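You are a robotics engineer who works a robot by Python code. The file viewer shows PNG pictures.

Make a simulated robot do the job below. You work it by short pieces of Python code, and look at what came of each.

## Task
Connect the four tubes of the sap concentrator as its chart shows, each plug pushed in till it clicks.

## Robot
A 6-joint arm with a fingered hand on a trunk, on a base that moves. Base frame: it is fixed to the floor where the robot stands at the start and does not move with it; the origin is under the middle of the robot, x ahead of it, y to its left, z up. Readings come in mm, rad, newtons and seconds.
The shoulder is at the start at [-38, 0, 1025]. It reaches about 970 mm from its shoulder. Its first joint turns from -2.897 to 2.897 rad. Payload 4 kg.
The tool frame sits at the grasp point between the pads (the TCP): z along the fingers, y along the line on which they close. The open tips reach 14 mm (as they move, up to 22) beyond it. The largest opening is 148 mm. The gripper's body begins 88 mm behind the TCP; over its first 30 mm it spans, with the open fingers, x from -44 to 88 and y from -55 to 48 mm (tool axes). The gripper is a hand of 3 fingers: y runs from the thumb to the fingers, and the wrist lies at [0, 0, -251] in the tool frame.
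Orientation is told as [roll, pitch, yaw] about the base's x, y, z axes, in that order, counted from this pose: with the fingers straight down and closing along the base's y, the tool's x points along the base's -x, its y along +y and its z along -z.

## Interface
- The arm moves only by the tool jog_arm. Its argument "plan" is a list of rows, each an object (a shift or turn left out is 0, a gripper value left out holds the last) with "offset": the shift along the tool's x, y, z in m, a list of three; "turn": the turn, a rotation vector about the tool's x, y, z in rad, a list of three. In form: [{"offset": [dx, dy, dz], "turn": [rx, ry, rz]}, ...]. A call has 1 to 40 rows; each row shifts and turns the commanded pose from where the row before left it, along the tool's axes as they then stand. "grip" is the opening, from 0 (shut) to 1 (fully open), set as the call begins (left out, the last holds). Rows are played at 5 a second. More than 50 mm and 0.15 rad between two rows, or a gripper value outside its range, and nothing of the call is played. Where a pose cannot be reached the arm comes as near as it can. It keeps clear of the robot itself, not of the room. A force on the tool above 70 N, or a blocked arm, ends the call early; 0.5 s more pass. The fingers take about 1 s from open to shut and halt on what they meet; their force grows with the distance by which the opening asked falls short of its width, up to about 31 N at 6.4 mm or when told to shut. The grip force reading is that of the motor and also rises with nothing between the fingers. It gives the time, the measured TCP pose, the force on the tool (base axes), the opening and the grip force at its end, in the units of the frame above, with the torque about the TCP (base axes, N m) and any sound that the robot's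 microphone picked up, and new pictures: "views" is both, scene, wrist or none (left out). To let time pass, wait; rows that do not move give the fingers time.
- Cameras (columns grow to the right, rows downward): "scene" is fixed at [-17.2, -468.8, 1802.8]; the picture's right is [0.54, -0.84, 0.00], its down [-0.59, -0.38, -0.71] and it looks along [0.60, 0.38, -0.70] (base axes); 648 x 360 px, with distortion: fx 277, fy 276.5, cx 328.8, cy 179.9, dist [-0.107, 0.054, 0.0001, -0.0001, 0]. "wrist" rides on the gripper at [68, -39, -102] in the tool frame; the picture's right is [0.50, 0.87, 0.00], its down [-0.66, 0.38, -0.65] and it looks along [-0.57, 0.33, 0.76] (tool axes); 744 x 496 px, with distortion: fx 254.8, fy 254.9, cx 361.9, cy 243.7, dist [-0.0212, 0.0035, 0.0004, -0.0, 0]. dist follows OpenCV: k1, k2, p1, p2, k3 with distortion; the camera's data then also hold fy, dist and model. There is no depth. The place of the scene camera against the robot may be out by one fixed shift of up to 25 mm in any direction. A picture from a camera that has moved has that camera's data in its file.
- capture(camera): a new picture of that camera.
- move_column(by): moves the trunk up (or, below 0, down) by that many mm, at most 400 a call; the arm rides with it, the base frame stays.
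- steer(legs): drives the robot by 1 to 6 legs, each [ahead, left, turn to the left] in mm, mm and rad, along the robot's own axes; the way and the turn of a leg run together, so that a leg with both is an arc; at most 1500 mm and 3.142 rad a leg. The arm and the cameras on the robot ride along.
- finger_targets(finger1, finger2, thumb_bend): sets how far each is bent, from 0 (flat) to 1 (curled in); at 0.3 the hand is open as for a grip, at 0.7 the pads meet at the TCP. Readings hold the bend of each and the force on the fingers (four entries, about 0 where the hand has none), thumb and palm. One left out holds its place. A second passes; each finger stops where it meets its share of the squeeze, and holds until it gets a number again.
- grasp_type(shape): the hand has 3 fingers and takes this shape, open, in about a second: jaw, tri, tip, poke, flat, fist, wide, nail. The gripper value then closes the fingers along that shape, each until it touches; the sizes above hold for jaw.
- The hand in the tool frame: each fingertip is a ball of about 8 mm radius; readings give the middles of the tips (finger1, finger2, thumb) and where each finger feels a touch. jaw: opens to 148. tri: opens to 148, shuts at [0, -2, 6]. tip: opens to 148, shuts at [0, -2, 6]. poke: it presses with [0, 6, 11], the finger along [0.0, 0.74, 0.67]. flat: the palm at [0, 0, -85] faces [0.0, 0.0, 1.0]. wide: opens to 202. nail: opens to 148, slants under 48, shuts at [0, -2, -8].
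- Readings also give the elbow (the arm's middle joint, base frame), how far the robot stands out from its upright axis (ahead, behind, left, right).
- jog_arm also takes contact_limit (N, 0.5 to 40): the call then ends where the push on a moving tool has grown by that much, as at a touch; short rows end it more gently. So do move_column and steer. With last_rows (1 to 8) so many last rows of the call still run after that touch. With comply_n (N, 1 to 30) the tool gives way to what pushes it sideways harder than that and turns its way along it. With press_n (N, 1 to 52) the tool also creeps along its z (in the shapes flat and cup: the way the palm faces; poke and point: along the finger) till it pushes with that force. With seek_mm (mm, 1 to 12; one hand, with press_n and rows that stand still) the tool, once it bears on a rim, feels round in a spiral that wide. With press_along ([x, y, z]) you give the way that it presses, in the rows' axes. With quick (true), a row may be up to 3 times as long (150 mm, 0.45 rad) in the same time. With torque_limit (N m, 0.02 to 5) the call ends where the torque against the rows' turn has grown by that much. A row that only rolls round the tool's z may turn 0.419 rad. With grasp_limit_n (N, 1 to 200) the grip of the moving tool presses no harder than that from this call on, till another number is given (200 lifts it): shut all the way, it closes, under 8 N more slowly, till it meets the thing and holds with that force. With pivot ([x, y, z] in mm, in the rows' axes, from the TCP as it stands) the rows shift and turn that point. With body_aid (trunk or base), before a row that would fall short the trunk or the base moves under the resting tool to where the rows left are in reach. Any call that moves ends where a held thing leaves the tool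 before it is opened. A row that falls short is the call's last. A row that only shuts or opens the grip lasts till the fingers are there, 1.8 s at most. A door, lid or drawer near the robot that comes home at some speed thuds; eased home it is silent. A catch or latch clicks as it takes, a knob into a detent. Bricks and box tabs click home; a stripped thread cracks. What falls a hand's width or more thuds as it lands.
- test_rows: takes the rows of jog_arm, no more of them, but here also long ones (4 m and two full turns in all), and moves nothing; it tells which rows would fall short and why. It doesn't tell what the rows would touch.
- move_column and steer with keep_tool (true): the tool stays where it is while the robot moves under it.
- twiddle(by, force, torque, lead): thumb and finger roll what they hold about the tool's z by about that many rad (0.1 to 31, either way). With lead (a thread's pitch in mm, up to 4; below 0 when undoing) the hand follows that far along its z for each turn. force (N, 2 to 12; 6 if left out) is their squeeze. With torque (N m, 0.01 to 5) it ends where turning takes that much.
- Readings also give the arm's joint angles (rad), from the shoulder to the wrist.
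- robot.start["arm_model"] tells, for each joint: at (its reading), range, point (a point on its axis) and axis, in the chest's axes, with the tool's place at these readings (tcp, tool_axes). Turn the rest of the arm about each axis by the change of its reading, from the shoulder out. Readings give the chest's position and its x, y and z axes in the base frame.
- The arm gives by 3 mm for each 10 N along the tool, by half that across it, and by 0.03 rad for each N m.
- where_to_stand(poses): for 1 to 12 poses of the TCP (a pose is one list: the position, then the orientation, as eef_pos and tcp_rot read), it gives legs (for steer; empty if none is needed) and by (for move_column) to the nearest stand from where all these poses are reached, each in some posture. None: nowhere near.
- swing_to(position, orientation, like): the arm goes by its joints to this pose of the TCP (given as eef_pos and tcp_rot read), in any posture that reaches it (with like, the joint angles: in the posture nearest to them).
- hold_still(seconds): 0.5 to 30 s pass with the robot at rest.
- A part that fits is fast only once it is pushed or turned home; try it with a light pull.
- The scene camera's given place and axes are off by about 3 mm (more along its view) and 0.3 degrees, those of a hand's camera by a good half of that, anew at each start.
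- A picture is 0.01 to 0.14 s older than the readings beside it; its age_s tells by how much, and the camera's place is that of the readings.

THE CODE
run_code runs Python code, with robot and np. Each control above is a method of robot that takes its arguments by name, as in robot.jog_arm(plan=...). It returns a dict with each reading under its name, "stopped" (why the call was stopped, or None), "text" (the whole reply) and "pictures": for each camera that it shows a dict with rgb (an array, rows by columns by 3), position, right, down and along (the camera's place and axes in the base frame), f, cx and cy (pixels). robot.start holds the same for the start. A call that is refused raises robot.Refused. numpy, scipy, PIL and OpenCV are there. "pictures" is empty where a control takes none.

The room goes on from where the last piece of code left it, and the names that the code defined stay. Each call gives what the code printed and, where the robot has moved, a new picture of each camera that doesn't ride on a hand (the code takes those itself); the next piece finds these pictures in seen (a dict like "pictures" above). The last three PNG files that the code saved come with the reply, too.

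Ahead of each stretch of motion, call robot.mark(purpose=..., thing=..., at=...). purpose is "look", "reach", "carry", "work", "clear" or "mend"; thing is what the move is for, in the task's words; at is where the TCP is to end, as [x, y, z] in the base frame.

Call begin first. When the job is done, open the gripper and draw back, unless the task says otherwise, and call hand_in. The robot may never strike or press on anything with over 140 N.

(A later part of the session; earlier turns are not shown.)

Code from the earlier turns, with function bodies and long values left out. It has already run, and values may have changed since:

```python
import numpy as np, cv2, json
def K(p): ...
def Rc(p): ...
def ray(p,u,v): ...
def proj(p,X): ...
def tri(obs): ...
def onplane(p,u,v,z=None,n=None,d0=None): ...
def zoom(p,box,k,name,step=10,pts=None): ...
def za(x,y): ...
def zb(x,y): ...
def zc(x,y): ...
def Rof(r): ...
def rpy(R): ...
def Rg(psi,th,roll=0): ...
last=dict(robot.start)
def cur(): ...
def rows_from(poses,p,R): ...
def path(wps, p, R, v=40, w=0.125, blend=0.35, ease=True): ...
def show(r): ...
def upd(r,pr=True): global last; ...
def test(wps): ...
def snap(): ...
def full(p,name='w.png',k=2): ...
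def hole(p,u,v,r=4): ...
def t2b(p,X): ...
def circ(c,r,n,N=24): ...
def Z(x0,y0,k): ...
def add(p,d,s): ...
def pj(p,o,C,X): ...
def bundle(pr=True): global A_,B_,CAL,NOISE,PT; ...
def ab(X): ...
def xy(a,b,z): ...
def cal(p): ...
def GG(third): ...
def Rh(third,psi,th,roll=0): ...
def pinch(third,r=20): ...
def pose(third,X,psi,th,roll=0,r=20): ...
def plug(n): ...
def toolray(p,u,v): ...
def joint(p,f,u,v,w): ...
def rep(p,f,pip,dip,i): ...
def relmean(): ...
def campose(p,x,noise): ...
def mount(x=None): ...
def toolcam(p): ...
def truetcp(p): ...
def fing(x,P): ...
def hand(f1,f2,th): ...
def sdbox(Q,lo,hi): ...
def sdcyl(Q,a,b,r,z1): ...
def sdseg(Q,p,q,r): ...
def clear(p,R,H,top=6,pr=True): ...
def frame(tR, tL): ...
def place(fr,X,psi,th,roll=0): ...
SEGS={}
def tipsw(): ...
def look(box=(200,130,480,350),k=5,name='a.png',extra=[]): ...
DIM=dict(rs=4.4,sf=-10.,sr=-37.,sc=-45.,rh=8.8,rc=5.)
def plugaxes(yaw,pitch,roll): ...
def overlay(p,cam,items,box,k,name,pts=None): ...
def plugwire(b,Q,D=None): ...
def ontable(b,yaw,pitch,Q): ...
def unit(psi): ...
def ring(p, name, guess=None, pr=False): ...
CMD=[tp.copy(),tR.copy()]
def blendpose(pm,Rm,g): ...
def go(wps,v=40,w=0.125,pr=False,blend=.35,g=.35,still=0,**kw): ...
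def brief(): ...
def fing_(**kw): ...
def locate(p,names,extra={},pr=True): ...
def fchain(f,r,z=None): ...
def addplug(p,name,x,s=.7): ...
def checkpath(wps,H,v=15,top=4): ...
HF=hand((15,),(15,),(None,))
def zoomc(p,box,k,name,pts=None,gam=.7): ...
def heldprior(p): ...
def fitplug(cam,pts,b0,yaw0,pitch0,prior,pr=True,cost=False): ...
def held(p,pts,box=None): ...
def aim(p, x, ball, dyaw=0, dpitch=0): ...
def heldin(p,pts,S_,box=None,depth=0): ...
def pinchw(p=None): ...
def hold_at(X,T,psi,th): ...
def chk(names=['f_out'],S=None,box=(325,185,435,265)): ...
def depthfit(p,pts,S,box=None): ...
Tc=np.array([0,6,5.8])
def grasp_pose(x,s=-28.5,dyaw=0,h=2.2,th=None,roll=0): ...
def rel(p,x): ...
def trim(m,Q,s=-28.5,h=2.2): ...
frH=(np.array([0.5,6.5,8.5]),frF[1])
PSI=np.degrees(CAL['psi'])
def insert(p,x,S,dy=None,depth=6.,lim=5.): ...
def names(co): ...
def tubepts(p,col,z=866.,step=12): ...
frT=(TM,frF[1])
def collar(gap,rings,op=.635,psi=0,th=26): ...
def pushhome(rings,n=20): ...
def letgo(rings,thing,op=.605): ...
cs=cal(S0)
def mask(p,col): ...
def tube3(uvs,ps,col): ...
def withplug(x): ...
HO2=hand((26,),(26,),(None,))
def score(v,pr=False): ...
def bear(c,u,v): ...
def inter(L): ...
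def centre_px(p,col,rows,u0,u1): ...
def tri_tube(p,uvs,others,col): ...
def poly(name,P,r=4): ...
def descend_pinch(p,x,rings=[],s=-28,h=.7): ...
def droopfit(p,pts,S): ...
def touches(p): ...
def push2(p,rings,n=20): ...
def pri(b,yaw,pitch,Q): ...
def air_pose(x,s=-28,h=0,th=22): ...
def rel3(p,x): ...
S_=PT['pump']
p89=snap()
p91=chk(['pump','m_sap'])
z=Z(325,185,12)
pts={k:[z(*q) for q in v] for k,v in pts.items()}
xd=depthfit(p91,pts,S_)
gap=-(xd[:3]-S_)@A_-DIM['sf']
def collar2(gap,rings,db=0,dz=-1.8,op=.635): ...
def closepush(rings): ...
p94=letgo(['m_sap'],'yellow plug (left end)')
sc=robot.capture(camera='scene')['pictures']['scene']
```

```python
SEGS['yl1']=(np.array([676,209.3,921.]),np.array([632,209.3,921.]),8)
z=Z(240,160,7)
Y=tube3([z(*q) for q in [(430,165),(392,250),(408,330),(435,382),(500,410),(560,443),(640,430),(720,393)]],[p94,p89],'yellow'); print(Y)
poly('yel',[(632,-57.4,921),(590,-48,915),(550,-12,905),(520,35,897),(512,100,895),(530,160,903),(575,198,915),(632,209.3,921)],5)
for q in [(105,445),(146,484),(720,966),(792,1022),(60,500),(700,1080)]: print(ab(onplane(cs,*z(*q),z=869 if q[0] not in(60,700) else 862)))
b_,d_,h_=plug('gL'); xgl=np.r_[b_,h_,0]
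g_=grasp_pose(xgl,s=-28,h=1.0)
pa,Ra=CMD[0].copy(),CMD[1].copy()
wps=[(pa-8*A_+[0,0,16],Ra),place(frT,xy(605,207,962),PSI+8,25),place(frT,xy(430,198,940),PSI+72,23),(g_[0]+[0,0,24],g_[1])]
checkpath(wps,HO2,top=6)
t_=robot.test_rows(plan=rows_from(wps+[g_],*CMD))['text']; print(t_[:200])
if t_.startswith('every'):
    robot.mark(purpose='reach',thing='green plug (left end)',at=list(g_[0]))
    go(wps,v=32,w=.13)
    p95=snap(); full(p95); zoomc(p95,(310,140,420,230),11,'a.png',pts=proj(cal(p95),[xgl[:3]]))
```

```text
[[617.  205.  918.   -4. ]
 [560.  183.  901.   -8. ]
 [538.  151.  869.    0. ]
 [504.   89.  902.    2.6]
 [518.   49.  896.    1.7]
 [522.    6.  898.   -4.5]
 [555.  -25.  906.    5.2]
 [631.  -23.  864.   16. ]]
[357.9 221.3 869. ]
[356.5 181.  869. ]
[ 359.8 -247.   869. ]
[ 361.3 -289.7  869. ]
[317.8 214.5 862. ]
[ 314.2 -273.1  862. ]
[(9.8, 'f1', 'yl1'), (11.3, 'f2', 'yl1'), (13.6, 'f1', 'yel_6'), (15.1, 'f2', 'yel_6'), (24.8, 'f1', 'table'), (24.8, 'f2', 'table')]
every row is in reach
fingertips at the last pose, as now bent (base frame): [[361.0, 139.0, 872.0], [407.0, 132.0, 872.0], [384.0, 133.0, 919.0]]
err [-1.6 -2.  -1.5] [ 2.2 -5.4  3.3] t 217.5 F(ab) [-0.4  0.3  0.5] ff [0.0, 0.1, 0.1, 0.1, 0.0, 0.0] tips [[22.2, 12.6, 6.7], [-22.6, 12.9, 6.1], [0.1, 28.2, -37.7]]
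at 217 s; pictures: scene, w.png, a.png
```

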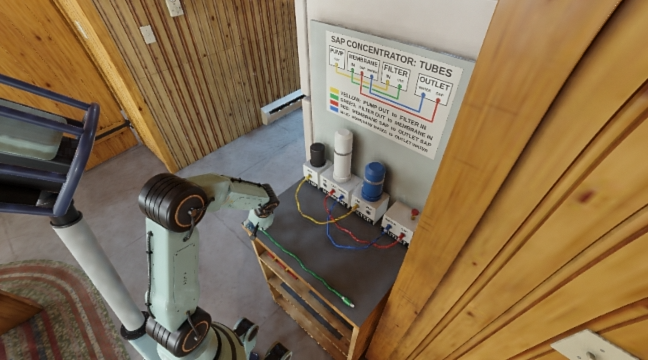

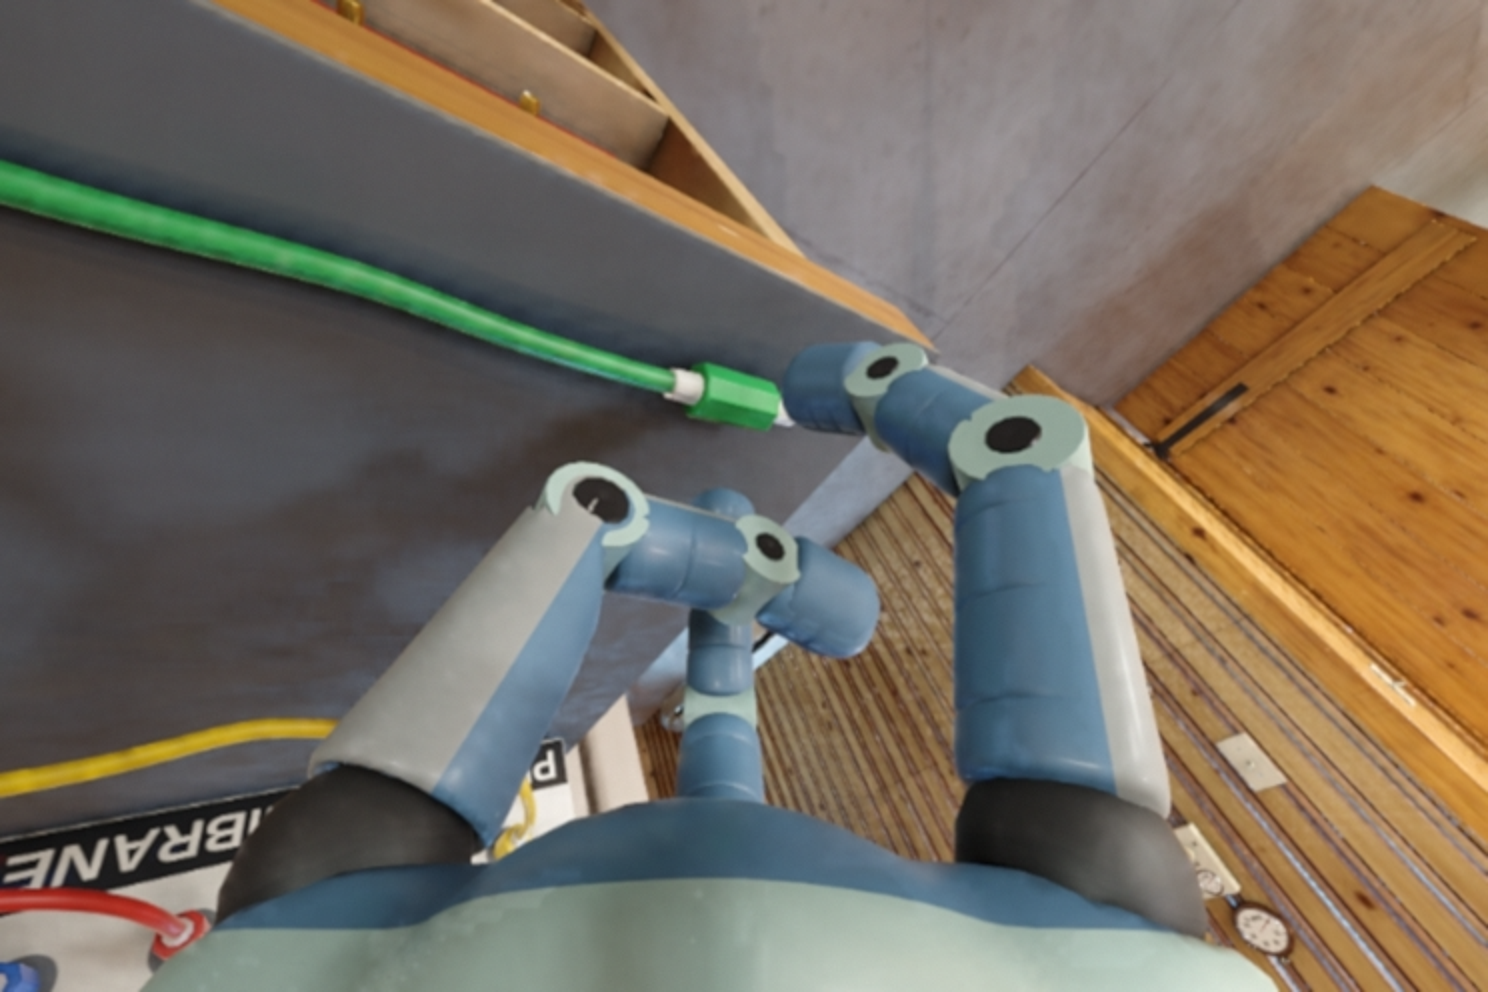

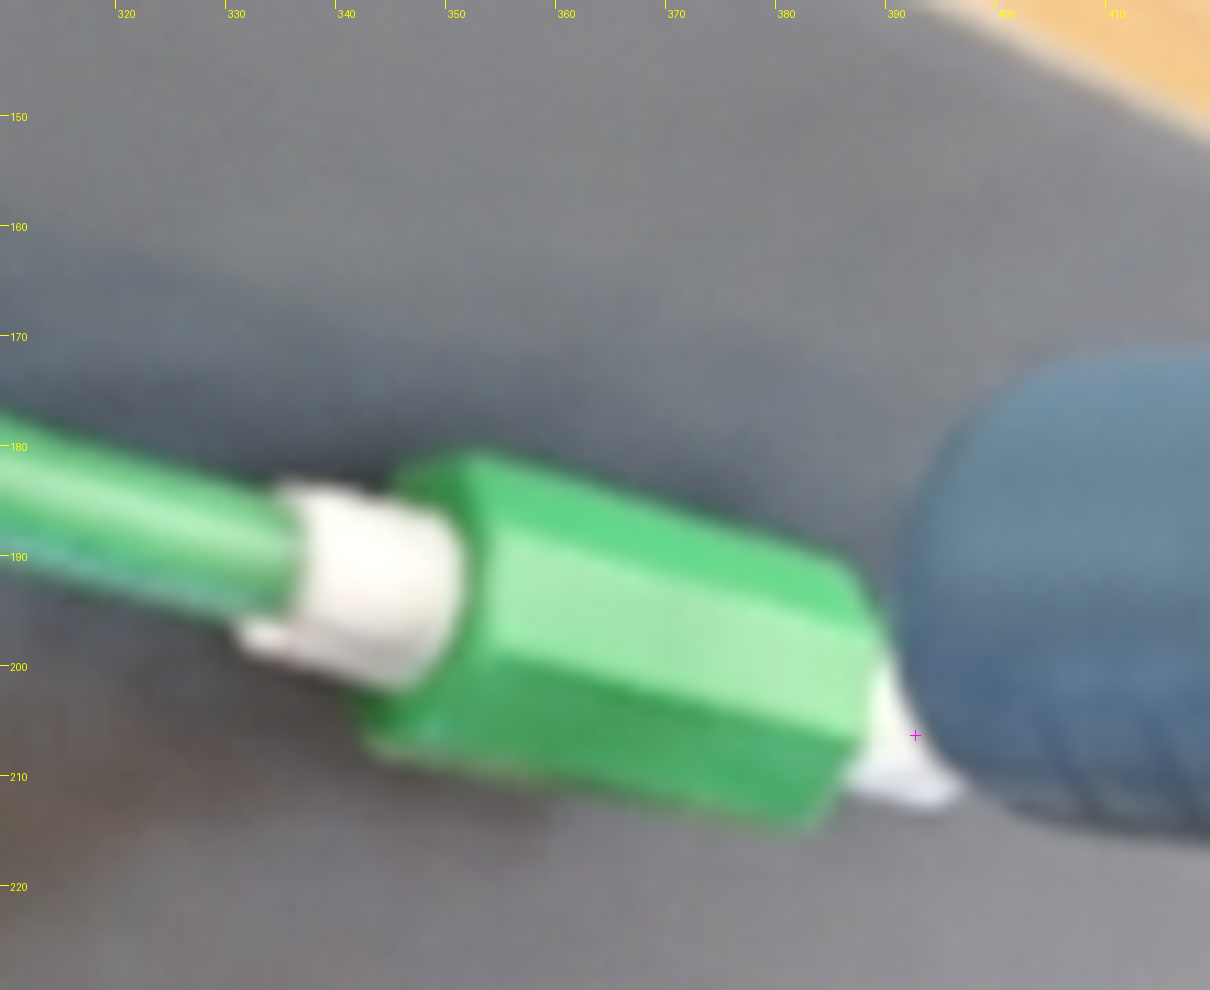

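```python
z=Z(310,140,11)
pts=dict(body=[(500,455),(830,558),(420,768),(780,828)], col=[(350,487),(320,670)], colfront=[(465,580),(435,665)], colrear=[(305,560)], bodyfront=[(880,650),(845,775)], ball=[(925,808),(960,793)])
pts={k:[z(*q) for q in v] for k,v in pts.items()}
xgl=fitplug(cal(p95),pts,xgl[:3],xgl[3],0,ontable); print(ab(xgl[:3]),xgl[3]-PSI)
def descend_pinch(p,x,rings=[],s=-28.5,h=.7):
    m,Q=rel(p,x); d=np.array([s,0,h])-m
    go([(CMD[0]+Q@d,CMD[1])],v=10,g=0,contact_limit=6)
    q=snap()
    if rings: locate(q,rings)
    m,Q=rel(q,x)
    if -.8<m[2]<2.5 and abs(m[1])<2.4:
        fing_(finger1=.68,finger2=.68); q=snap()
        if rings: locate(q,rings)
        rel(q,x)
    else: print('NOT closed')
    overlay(q,cal(q),[(x[:3],plugaxes(x[3],x[4],0))],(310,170,440,280),9,'b.png'); return q
p96=descend_pinch(p95,xgl)
```

```text
fit [388.  158.9 869.4  81.   -0.5] res [ 0.4  0.1  0.6 -0.3 -0.1 -0.1  0.6  0.5 -0.4 -0.3 -0.4  0.3 -0.1] prior [-0.1 -1. ] sd [0.3 0.3 0.3 0.5 0.4]
[356.7 220.3 869.4] 90.45708926923115
open [[-24.5, 22.8, 25.2], [-24.5, -22.0, 26.1]]
pinch in plug frame [-29.5   0.6  24. ] hand-cmd [-0.6 -0.5 -0.5]
err [ 0.8 -1.9 -1.2] [ 1.6 -2.5  0.1] t 219.0 F(ab) [-1.   1.  -0.1] ff [0.0, 0.0, 0.1, 0.0, 0.1, 0.1] tips [[22.2, 12.6, 6.7], [-22.6, 12.9, 6.1], [0.1, 28.2, -37.7]]
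open [[-23.9, 21.5, 1.3], [-23.9, -23.3, 2.2]]
pinch in plug frame [-28.9  -0.7   0.1] hand-cmd [ 0.1 -0.9 -1.1]
t 220.3 F(ab) [-0.6  1.5  4.8] ff [15.0, 10.4, 0.0, 0.0, 0.1, 0.0] tips [[14.3, 6.9, 7.7], [-11.7, 4.0, 7.3], [0.1, 28.2, -37.7]]
   >> touch: [[10.7, 3.5, 11.9], [-7.3, 4.2, 9.2], -]
   bend [0.65, 0.67, 1.0]
open [[-28.3, 13.4, 1.3], [-31.2, -12.6, 0.7]]
pinch in plug frame [-28.4  -0.9   3.2] hand-cmd [ 0.3 -0.5  1.9]
at 220 s; pictures: scene, b.png
```

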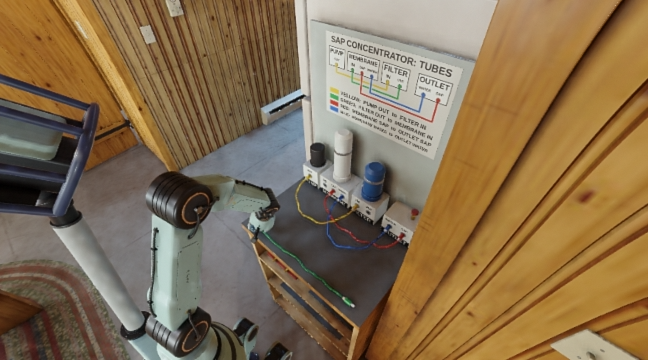

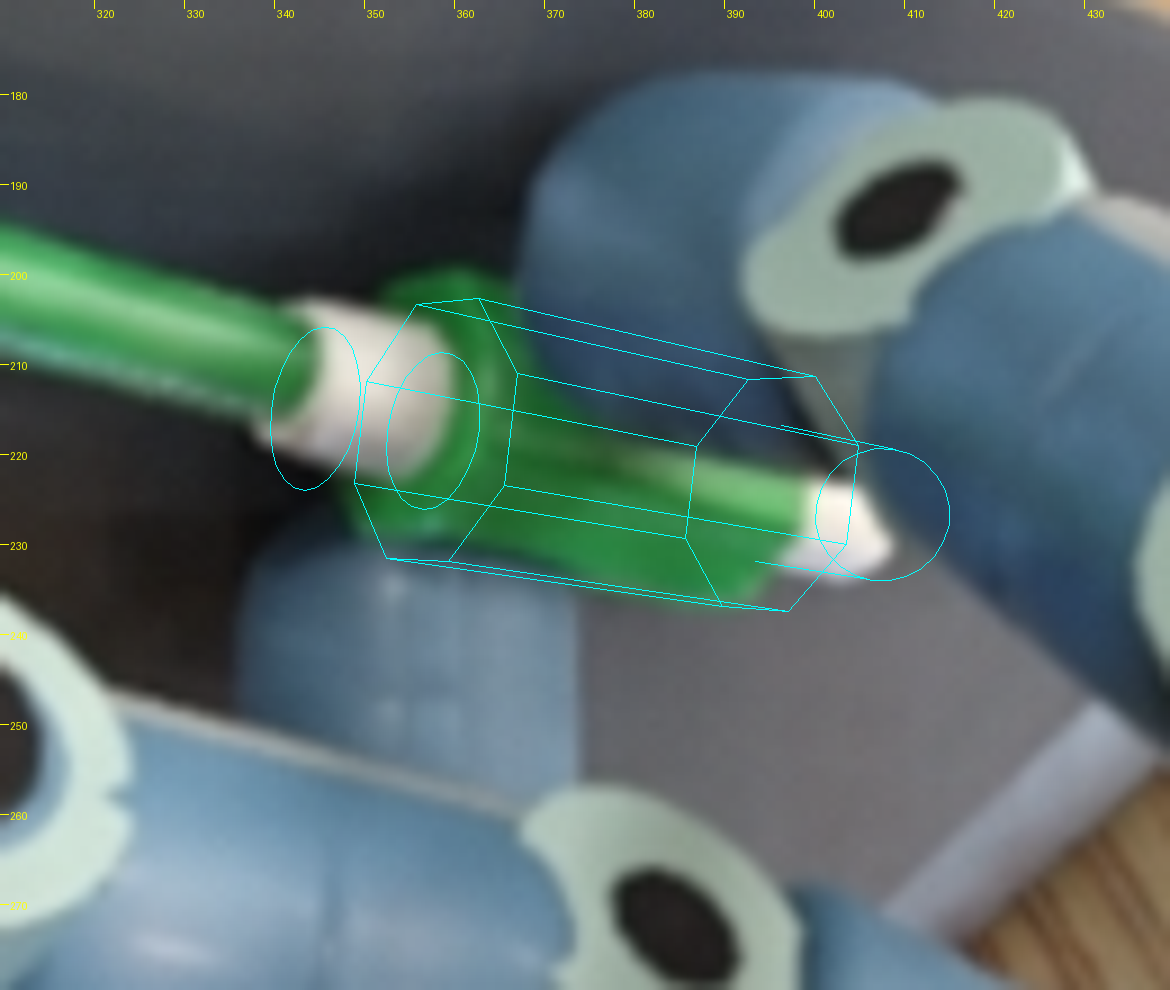

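```python
S_=PT['m_in']
pa,Ra=CMD[0].copy(),CMD[1].copy()
wps=[(pa+[0,0,36],Ra),place(frH,xy(420,190,950),PSI+74,22),place(frH,xy(505,160,968),PSI+38,22),place(frH,xy(568,128,952),PSI+10,22),place(frH,S_-74*A_+2*B_+[0,0,8],PSI+1,22),place(frH,S_-45*A_+[0,0,2],PSI,22)]
checkpath(wps,HF,top=7)
t_=robot.test_rows(plan=rows_from(wps,*CMD))['text']; print(t_[:60])
robot.mark(purpose='carry',thing='green plug (left end) to MEMBRANE IN',at=list(wps[-1][0]))
go(wps,v=22,w=.11)
p97=snap(); full(p97)
for n in ('m_wat','m_sap','m_in','pump'):
    try: ring(p97,n,pr=True)
    except Exception as e: print(n,'x')
sc=robot.capture(camera='scene')['pictures']['scene']; zoom(sc,(240,160,420,320),6,'b.png',step=20)
zoomc(p97,(325,185,435,265),12,'a.png',pts=proj(cal(p97),[S_]))
```

```text
[(9.5, 'f2', 'rl1'), (13.8, 'f1', 'table'), (13.8, 'f2', 'red_0'), (13.9, 'f2', 'table'), (30.4, 'f1', 'memb'), (30.4, 'f2', 'memb'), (32.9, 'th', 'memb')]
every row is in reach
fingertips at the last pose, as now be
STOPPED stopped in row 13: the held thing left the tool; the commanded pose is now the measured one
t 223.3 F(ab) [-1.3 -0.1 -0.2] ff [0.0, 0.0, 0.0, 0.0, 0.1, 0.0] tips [[9.8, 6.0, 5.0], [-9.9, 5.8, 6.9], [-0.3, 28.0, -39.0]]
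   >> heard: thud
m_wat n 19 r 11.9 rms 0.09 off [-0.  -1.3  0. ]
m_sap n 43 r 11.83 rms 0.22 off [ 0. -1. -0.]
m_in x
pump n 25 r 12.17 rms 0.14 off [-0.  -0.1 -0.4]
at 223 s; pictures: scene, w.png, b.png, a.png
```

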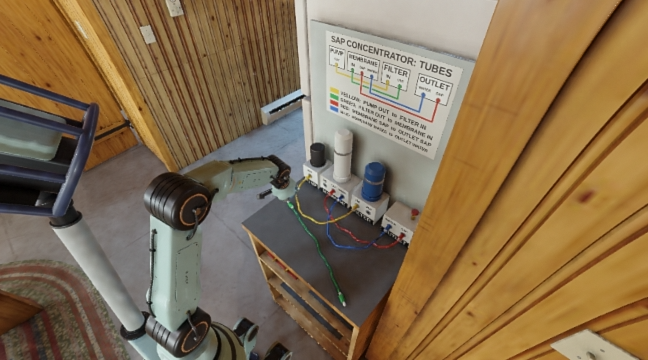

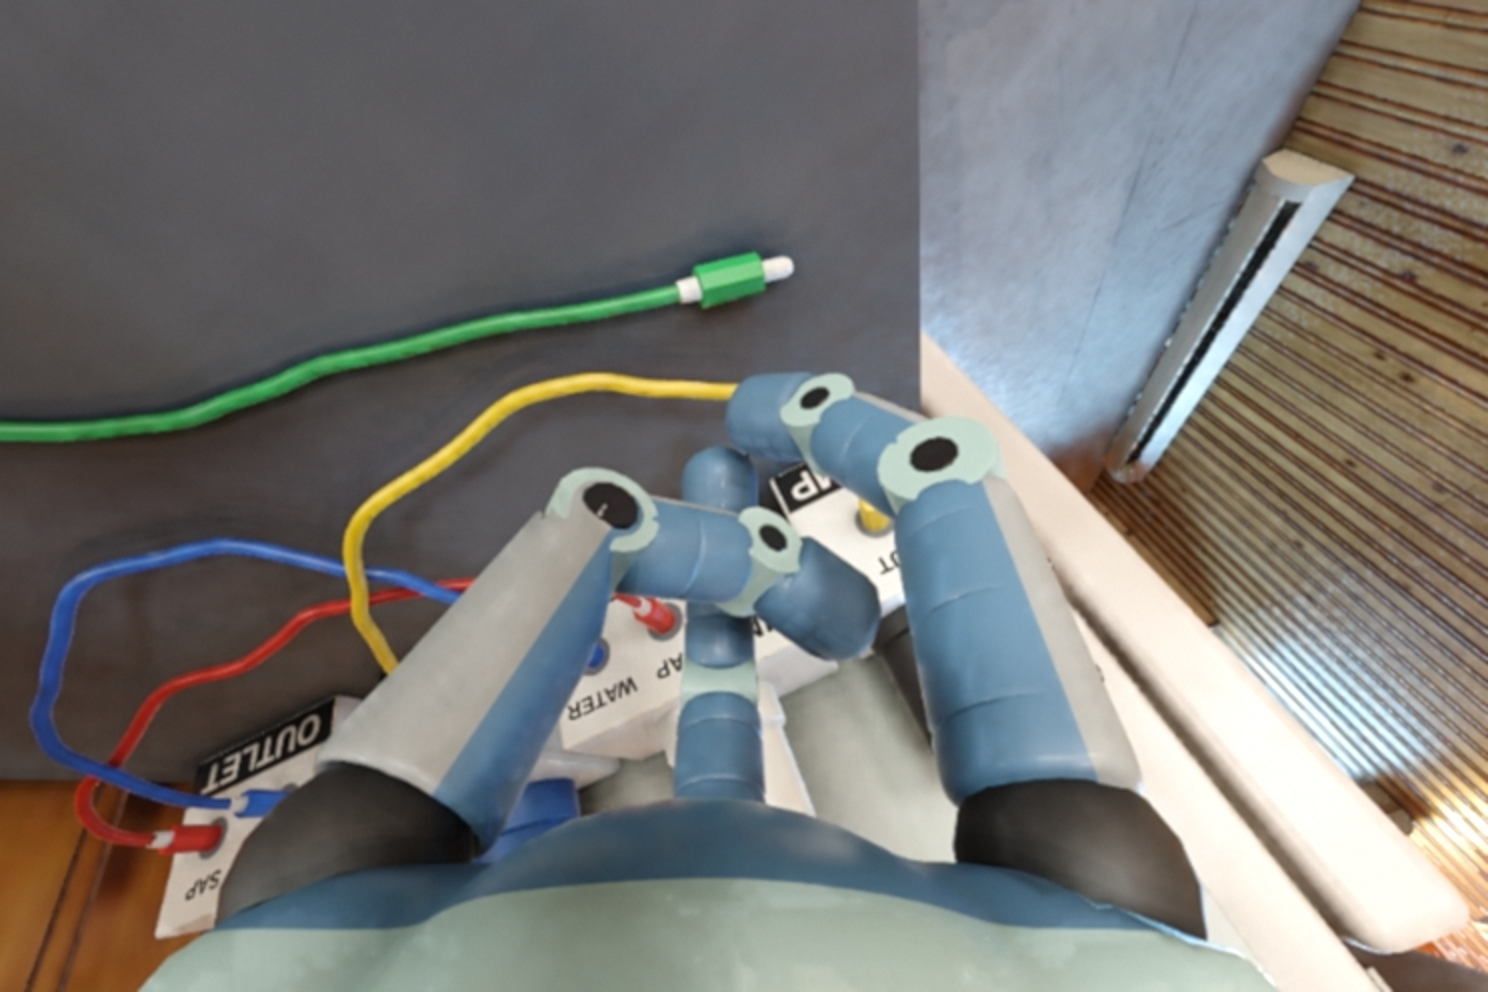

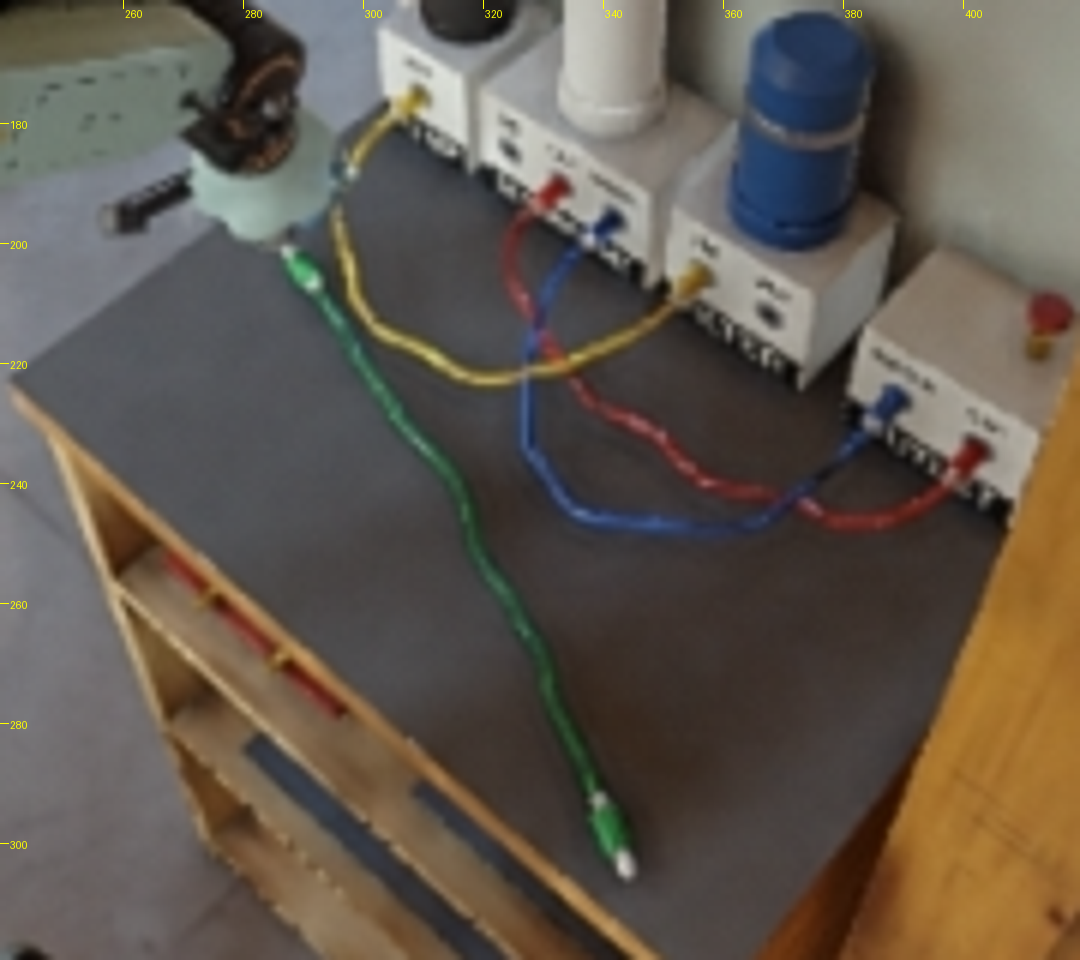

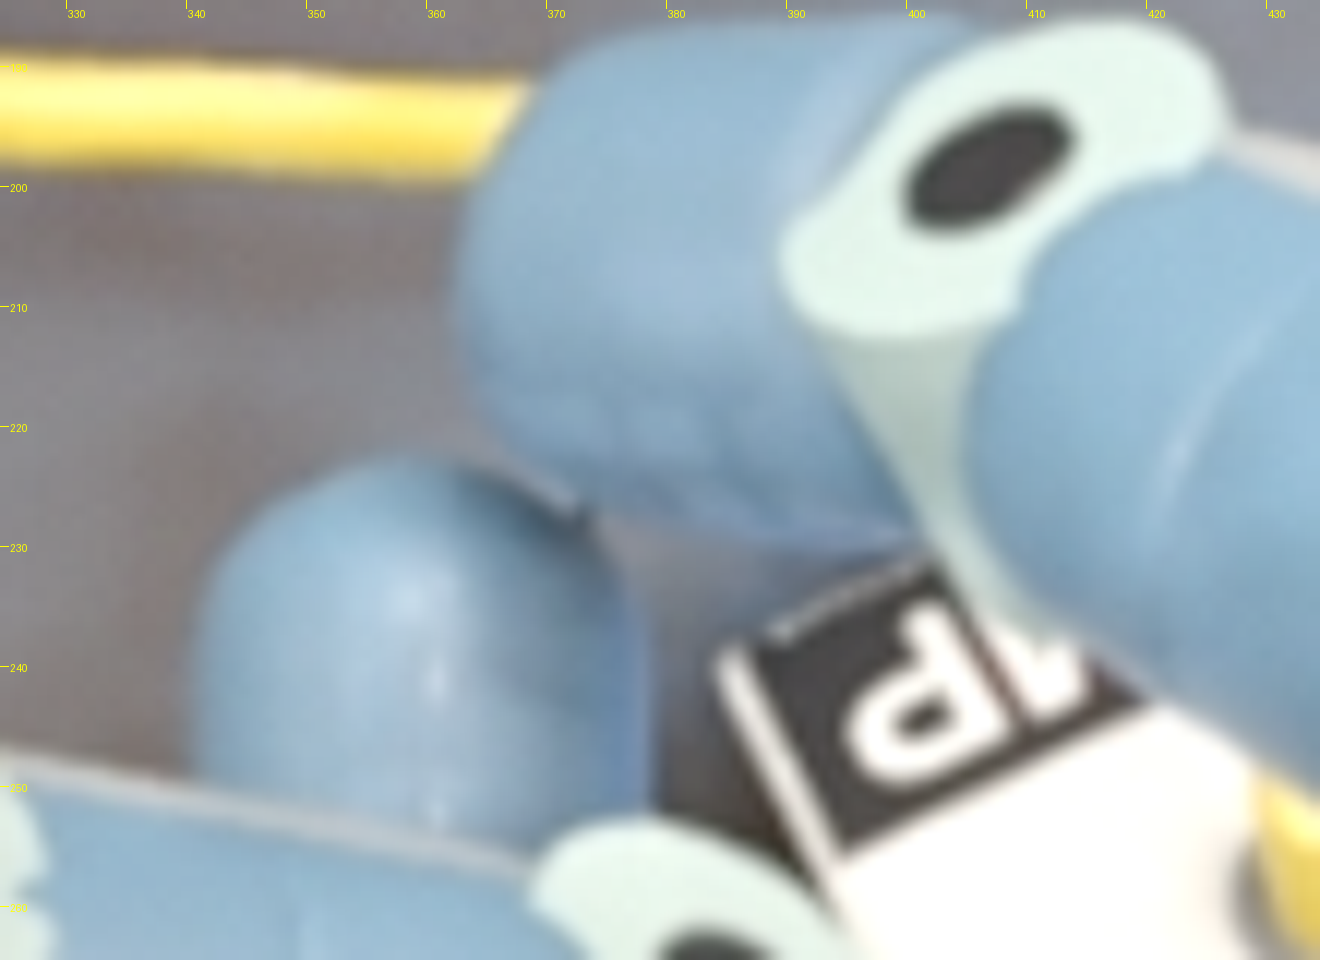

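```python
locate(p97,['m_sap','pump','m_wat'])
zoomc(p97,(325,112,410,165),14,'a.png')
Yp=tri_tube(p97,[(360,195),(330,194),(300,191),(275,194),(250,206),(225,229),(200,246),(180,262),(176,285),(181,310)],[p94,p89,p95],'yellow'); print(Yp)
z=Z(240,160,6)
print(tube3([z(*q) for q in [(372,135),(345,180),(338,230),(350,285),(372,328),(420,348),(470,378),(530,373)]],[p97,p94],'yellow'))
for q in [(286,248),(313,283),(600,798),(627,872)]: print(ab(onplane(cs,*z(*q),z=869)))
```

```text
loc [ 0.8  0.3 -0.3] [ 0.8 -0.3  0.5] res [ 0.3 -0.3 -0.6  0.9  0.7 -0.6]
[[567.  162.  880.    1.4]
 [532.  142.  900.    8.8]
 [529.  120.  882.    8.8]
 [515.  105.  890.    1.5]
 [512.   85.  892.   -4.2]
 [517.   58.  896.   -1.4]
 [519.   34.  898.    7.8]
 [522.   11.  898.    3.4]
 [538.  -10.  903.    2. ]
 [556.  -23.  914.   22.3]]
[[622.  208.  919.    2. ]
 [582.  195.  911.    1. ]
 [548.  168.  905.   -4.6]
 [523.  130.  897.   -7.2]
 [511.   99.  886.    0.4]
 [516.   56.  895.  -10.6]
 [520.   14.  895.   -7.8]
 [545.  -18.  904.   -4.2]]
[530.5 209.7 869. ]
[520.8 170.3 869. ]
[ 366.8 -228.6  869. ]
[ 344.3 -266.9  869. ]
at 223 s; pictures: a.png
```

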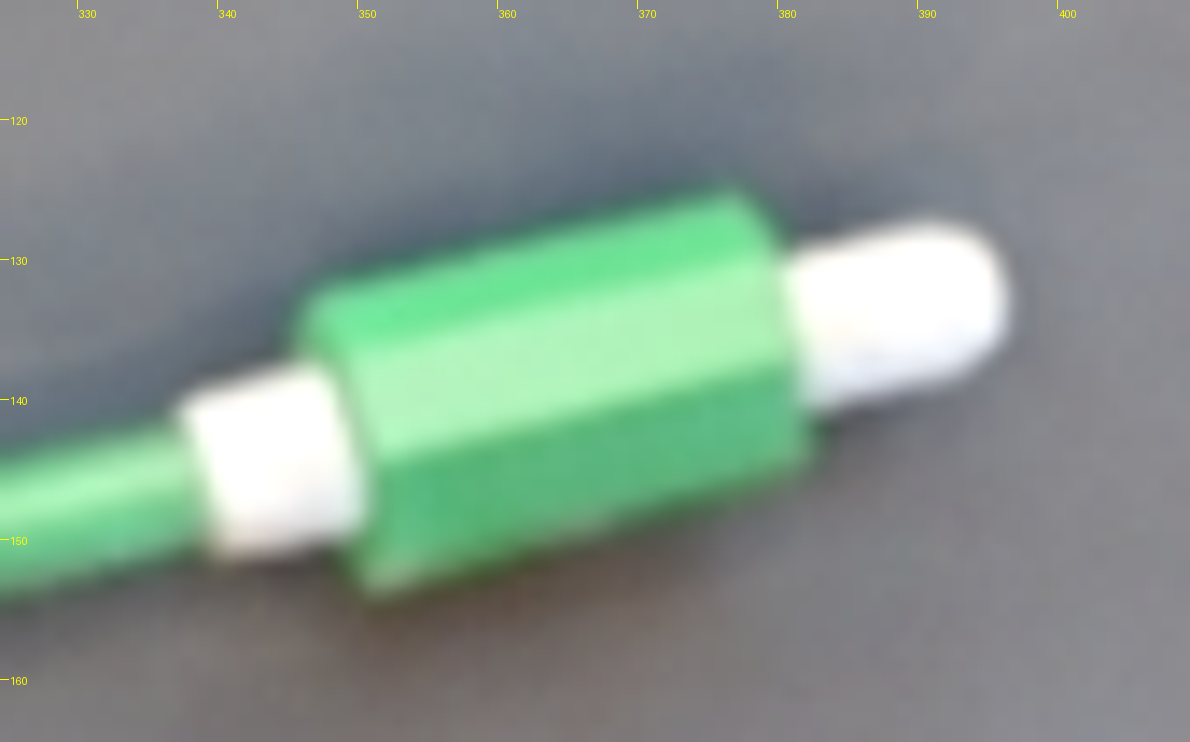

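```python
poly('yel',[(632,-57.4,921),(590,-48,915),(545,-18,904),(520,14,896),(513,80,893),(523,130,897),(548,168,905),(582,195,911),(632,209.3,921)],4.5)
z=Z(240,160,6); tip_=onplane(cs,*z(629,876),z=CAL['zp']); col_=onplane(cs,*z(600,798),z=CAL['zp']); u_=(tip_-col_)/np.linalg.norm(tip_-col_)
xgr=np.r_[(tip_-5*u_+col_+41.5*u_)/2,np.degrees(np.arctan2(u_[1],u_[0])),0]; print(ab(xgr[:3]),xgr[3]-PSI)
g_=grasp_pose(xgr,s=-28.5,h=1.3,dyaw=4)
CMD[0]=(CMD[0]+truetcp(p97)[0])/2
wps=[place(frT,xy(440,0,960),PSI-30,22),place(frT,xy(385,-190,925),PSI-100,22),(g_[0]+[0,0,24],g_[1])]
checkpath(wps,HO2,top=5)
print(robot.test_rows(plan=rows_from(wps+[g_],*CMD))['text'][:400]); print(last['joint angles'] if 'joint angles' in last else [k for k in last])
```

```text
[ 345.8 -264.8  869.4] -120.0759860833533
[(25.1, 'f1', 'table'), (25.1, 'f2', 'table'), (51.6, 'th', 'table'), (56.7, 'f2', 'yel_5'), (58.0, 'f2', 'yel_4')]
every row is in reach
fingertips at the last pose, as now bent (base frame): [[325.0, -301.0, 871.0], [309.0, -289.0, 870.0], [315.0, -298.0, 920.0]]
[-0.059, 0.164, 0.0, 1.812, 0.253, 0.648, -0.63]
at 223 s; pictures: scene
```

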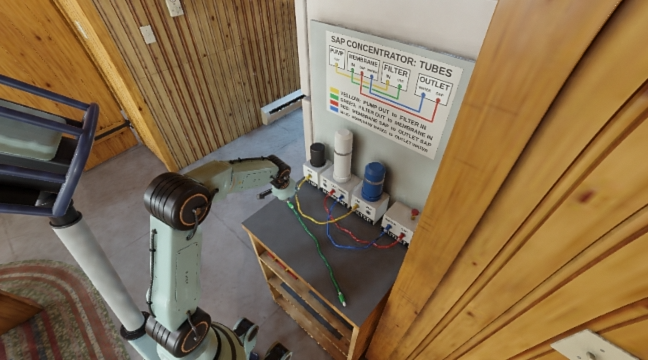

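```python
robot.mark(purpose='reach',thing='green plug (right end)',at=list(g_[0]))
fing_(finger1=.605,finger2=.605)
go(wps,v=34,w=.14)
p98=snap(); full(p98); zoomc(p98,(310,140,420,230),11,'a.png',pts=proj(cal(p98),[xgr[:3]]))
```

```text
t 224.6 F(ab) [ 0.   0.2 -0.1] ff [0.1, 0.0, 0.0, 0.0, 0.1, 0.0] tips [[21.5, 12.9, 6.3], [-22.5, 13.2, 5.9], [-0.3, 28.0, -39.0]]
   bend [0.6, 0.6, 1.0]
err [ 0.9 -0.5  1.2] [ 1.8  6.1 -3.9] t 229.3 F(ab) [-0.5 -0.7 -1.6] ff [0.0, 0.0, 0.0, 0.0, 0.0, 0.0] tips [[21.5, 12.9, 6.3], [-22.5, 13.2, 5.9], [-0.7, 29.3, -38.0]]
at 229 s; pictures: scene, w.png, a.png
```

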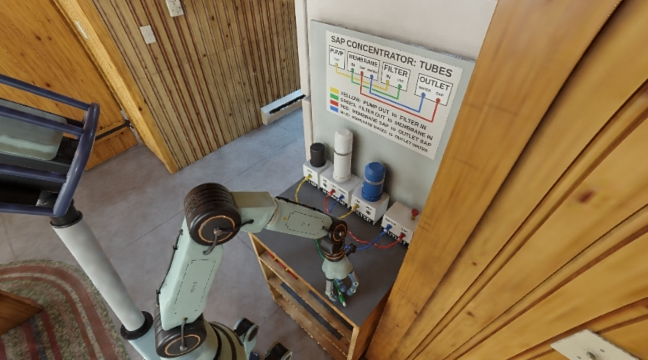

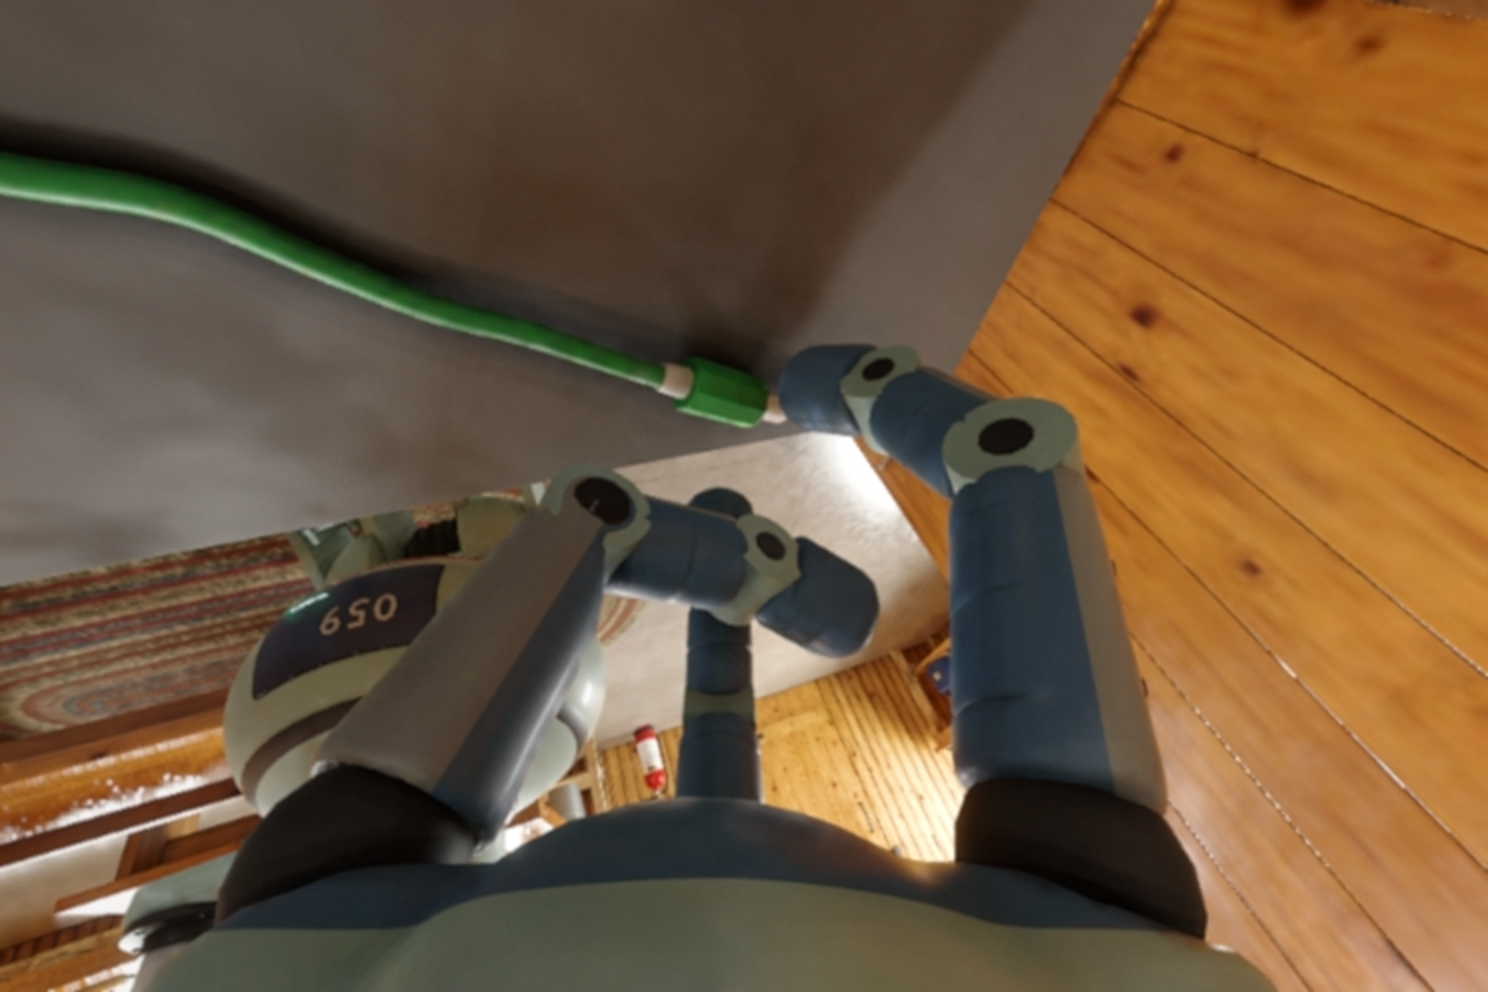

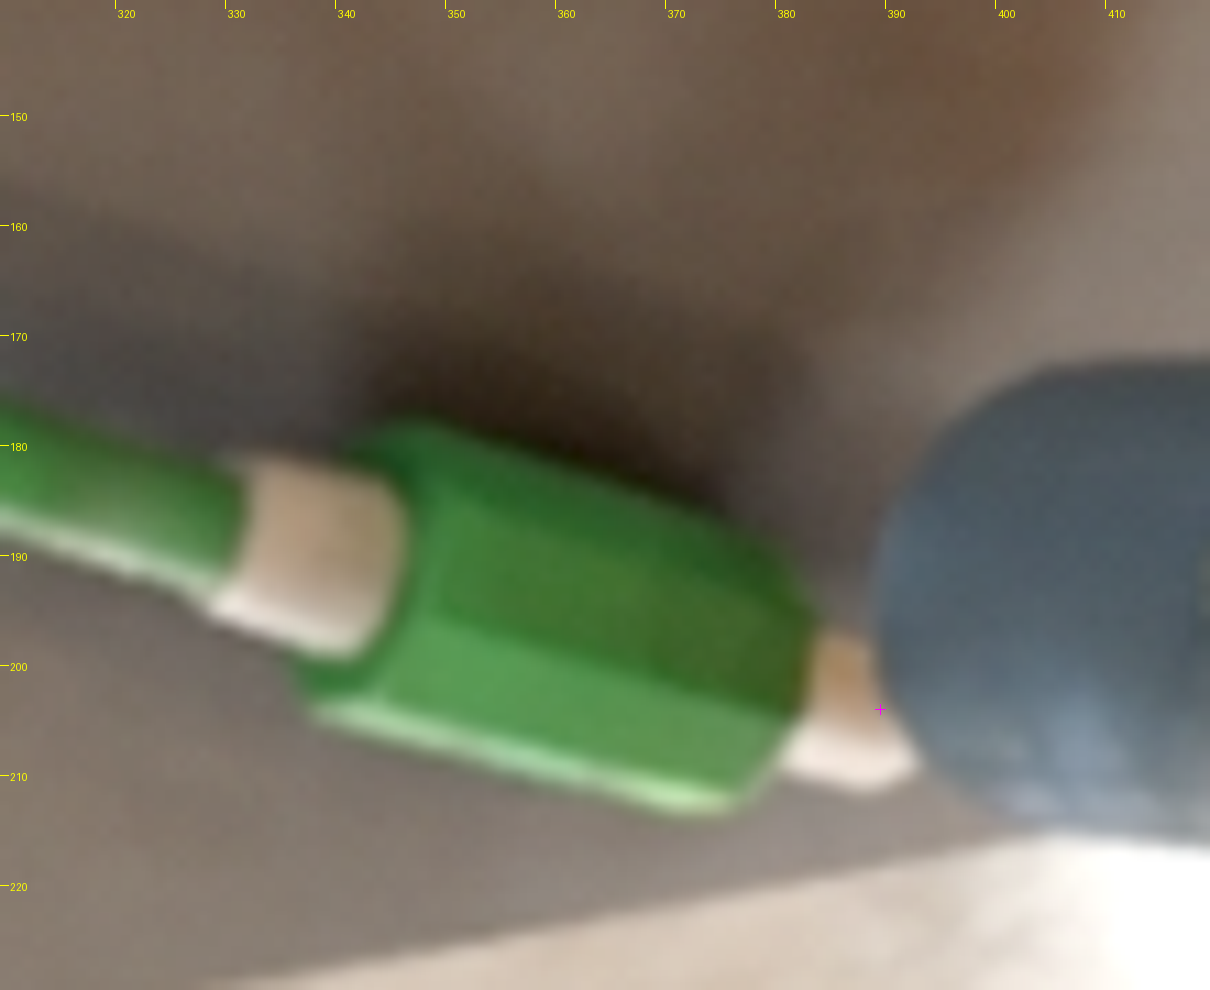

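```python
z=Z(310,140,11)
pts=dict(body=[(440,420),(760,535),(350,732),(680,815)], col=[(290,458),(260,638)], colfront=[(407,540),(378,625)], colrear=[(247,530)], bodyfront=[(817,650),(780,765)], stem=[(850,633),(830,783)], ball=[(895,788)])
pts={k:[z(*q) for q in v] for k,v in pts.items()}
xgr=fitplug(cal(p98),pts,xgr[:3],xgr[3],0,ontable); print(ab(xgr[:3]),xgr[3]-PSI)
p99=descend_pinch(p98,xgr,s=-28,h=1.1)
```

```text
fit [ 297.6 -316.7  869.5 -127.6   -0.3] res [ 0.7  0.3  0.4  0.4 -0.3 -0.   0.5  0.3 -0.4 -0.4 -0.2  0.1 -0.1  0.2] prior [ 0.3 -0.7] sd [0.3 0.2 0.3 0.4 0.4]
[ 345.5 -263.7  869.5] -118.13475535341603
open [[-22.8, 23.2, 28.1], [-21.3, -20.7, 28.8]]
pinch in plug frame [-27.3   1.6  26.4] hand-cmd [-0.6 -0.1  0.8]
err [-0.1  0.6  0.5] [ 1.2  3.9 -0.5] t 230.9 F(ab) [ 0.4 -0.  -0.2] ff [0.0, 0.0, 0.0, 0.0, 0.0, 0.0] tips [[21.5, 12.9, 6.3], [-22.5, 13.2, 5.9], [-0.7, 29.3, -38.0]]
open [[-23.3, 21.2, 2.6], [-21.6, -22.8, 3.3]]
pinch in plug frame [-27.6  -0.5   1. ] hand-cmd [-1.2 -0.2  0.7]
t 232.1 F(ab) [-0.4 -0.9  2.4] ff [13.1, 11.7, 0.1, 0.0, 0.0, 0.0] tips [[12.7, 5.0, 8.5], [-13.0, 3.3, 6.7], [-0.7, 29.3, -38.0]]
   >> touch: [[8.9, 3.9, 9.3], [-8.0, 4.4, 9.1], -]
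   bend [0.66, 0.67, 1.0]
open [[-29.1, 12.6, 0.0], [-30.5, -13.2, 1.1]]
pinch in plug frame [-27.3  -0.    3.3] hand-cmd [-0.9 -0.7  3. ]
at 232 s; pictures: scene, b.png
```

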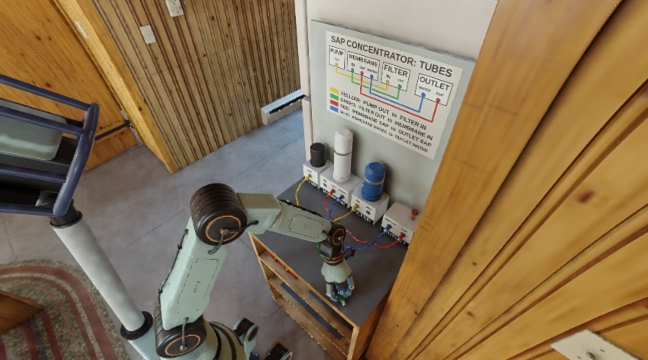

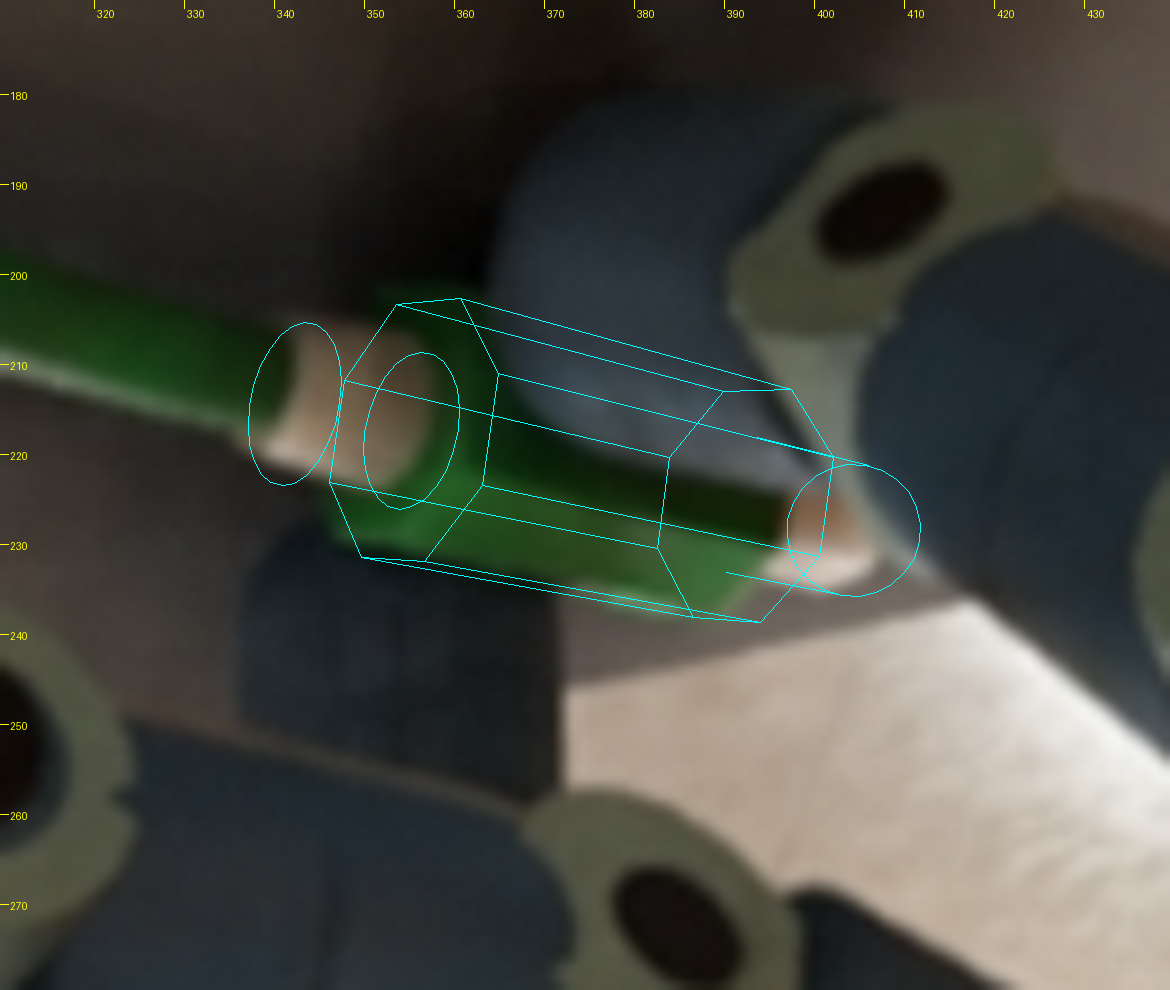

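```python
S_=PT['f_out']
pa,Ra=CMD[0].copy(),CMD[1].copy()
wps=[(pa+[0,0,18],Ra),place(frH,xy(395,-238,890),PSI-98,22),place(frH,xy(440,-215,902),PSI-72,22)]
wps2=[place(frH,xy(495,-172,930),PSI-44,22),place(frH,xy(552,-130,934),PSI-16,22),place(frH,S_-76*A_-3*B_+[0,0,5],PSI-2,22),place(frH,S_-45*A_+[0,0,2],PSI+1,22)]
checkpath(wps+wps2,HF,top=8)
print(robot.test_rows(plan=rows_from(wps+wps2,*CMD))['text'][:60])
robot.mark(purpose='carry',thing='green plug (right end) to FILTER OUT',at=list(wps2[-1][0]))
go(wps,v=18,w=.10)
p100=snap(); zoomc(p100,(325,185,435,265),12,'a.png')
sc=robot.capture(camera='scene')['pictures']['scene']; zoom(sc,(240,160,420,320),6,'b.png',step=20)
```

```text
[(12.6, 'f1', 'table'), (12.6, 'f2', 'table'), (14.9, 'f1', 'yr1'), (18.6, 'f1', 'yel_0'), (29.2, 'f2', 'blue_5'), (29.4, 'f1', 'blue_4'), (29.4, 'f1', 'blue_5'), (29.9, 'f2', 'filt')]
every row is in reach
fingertips at the last pose, as now be
err [1.2 0.9 0.9] [-2.6 -3.4 -2. ] t 234.6 F(ab) [ 0.2 -0.7 -0.1] ff [12.0, 11.8, 0.1, 0.1, 0.1, 0.1] tips [[12.4, 4.6, 7.0], [-12.0, 4.3, 6.8], [-0.7, 29.3, -38.0]]
   >> touch: [[8.0, 2.6, 7.6], [-6.8, 4.2, 7.9], -]
at 235 s; pictures: scene, a.png, b.png
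```

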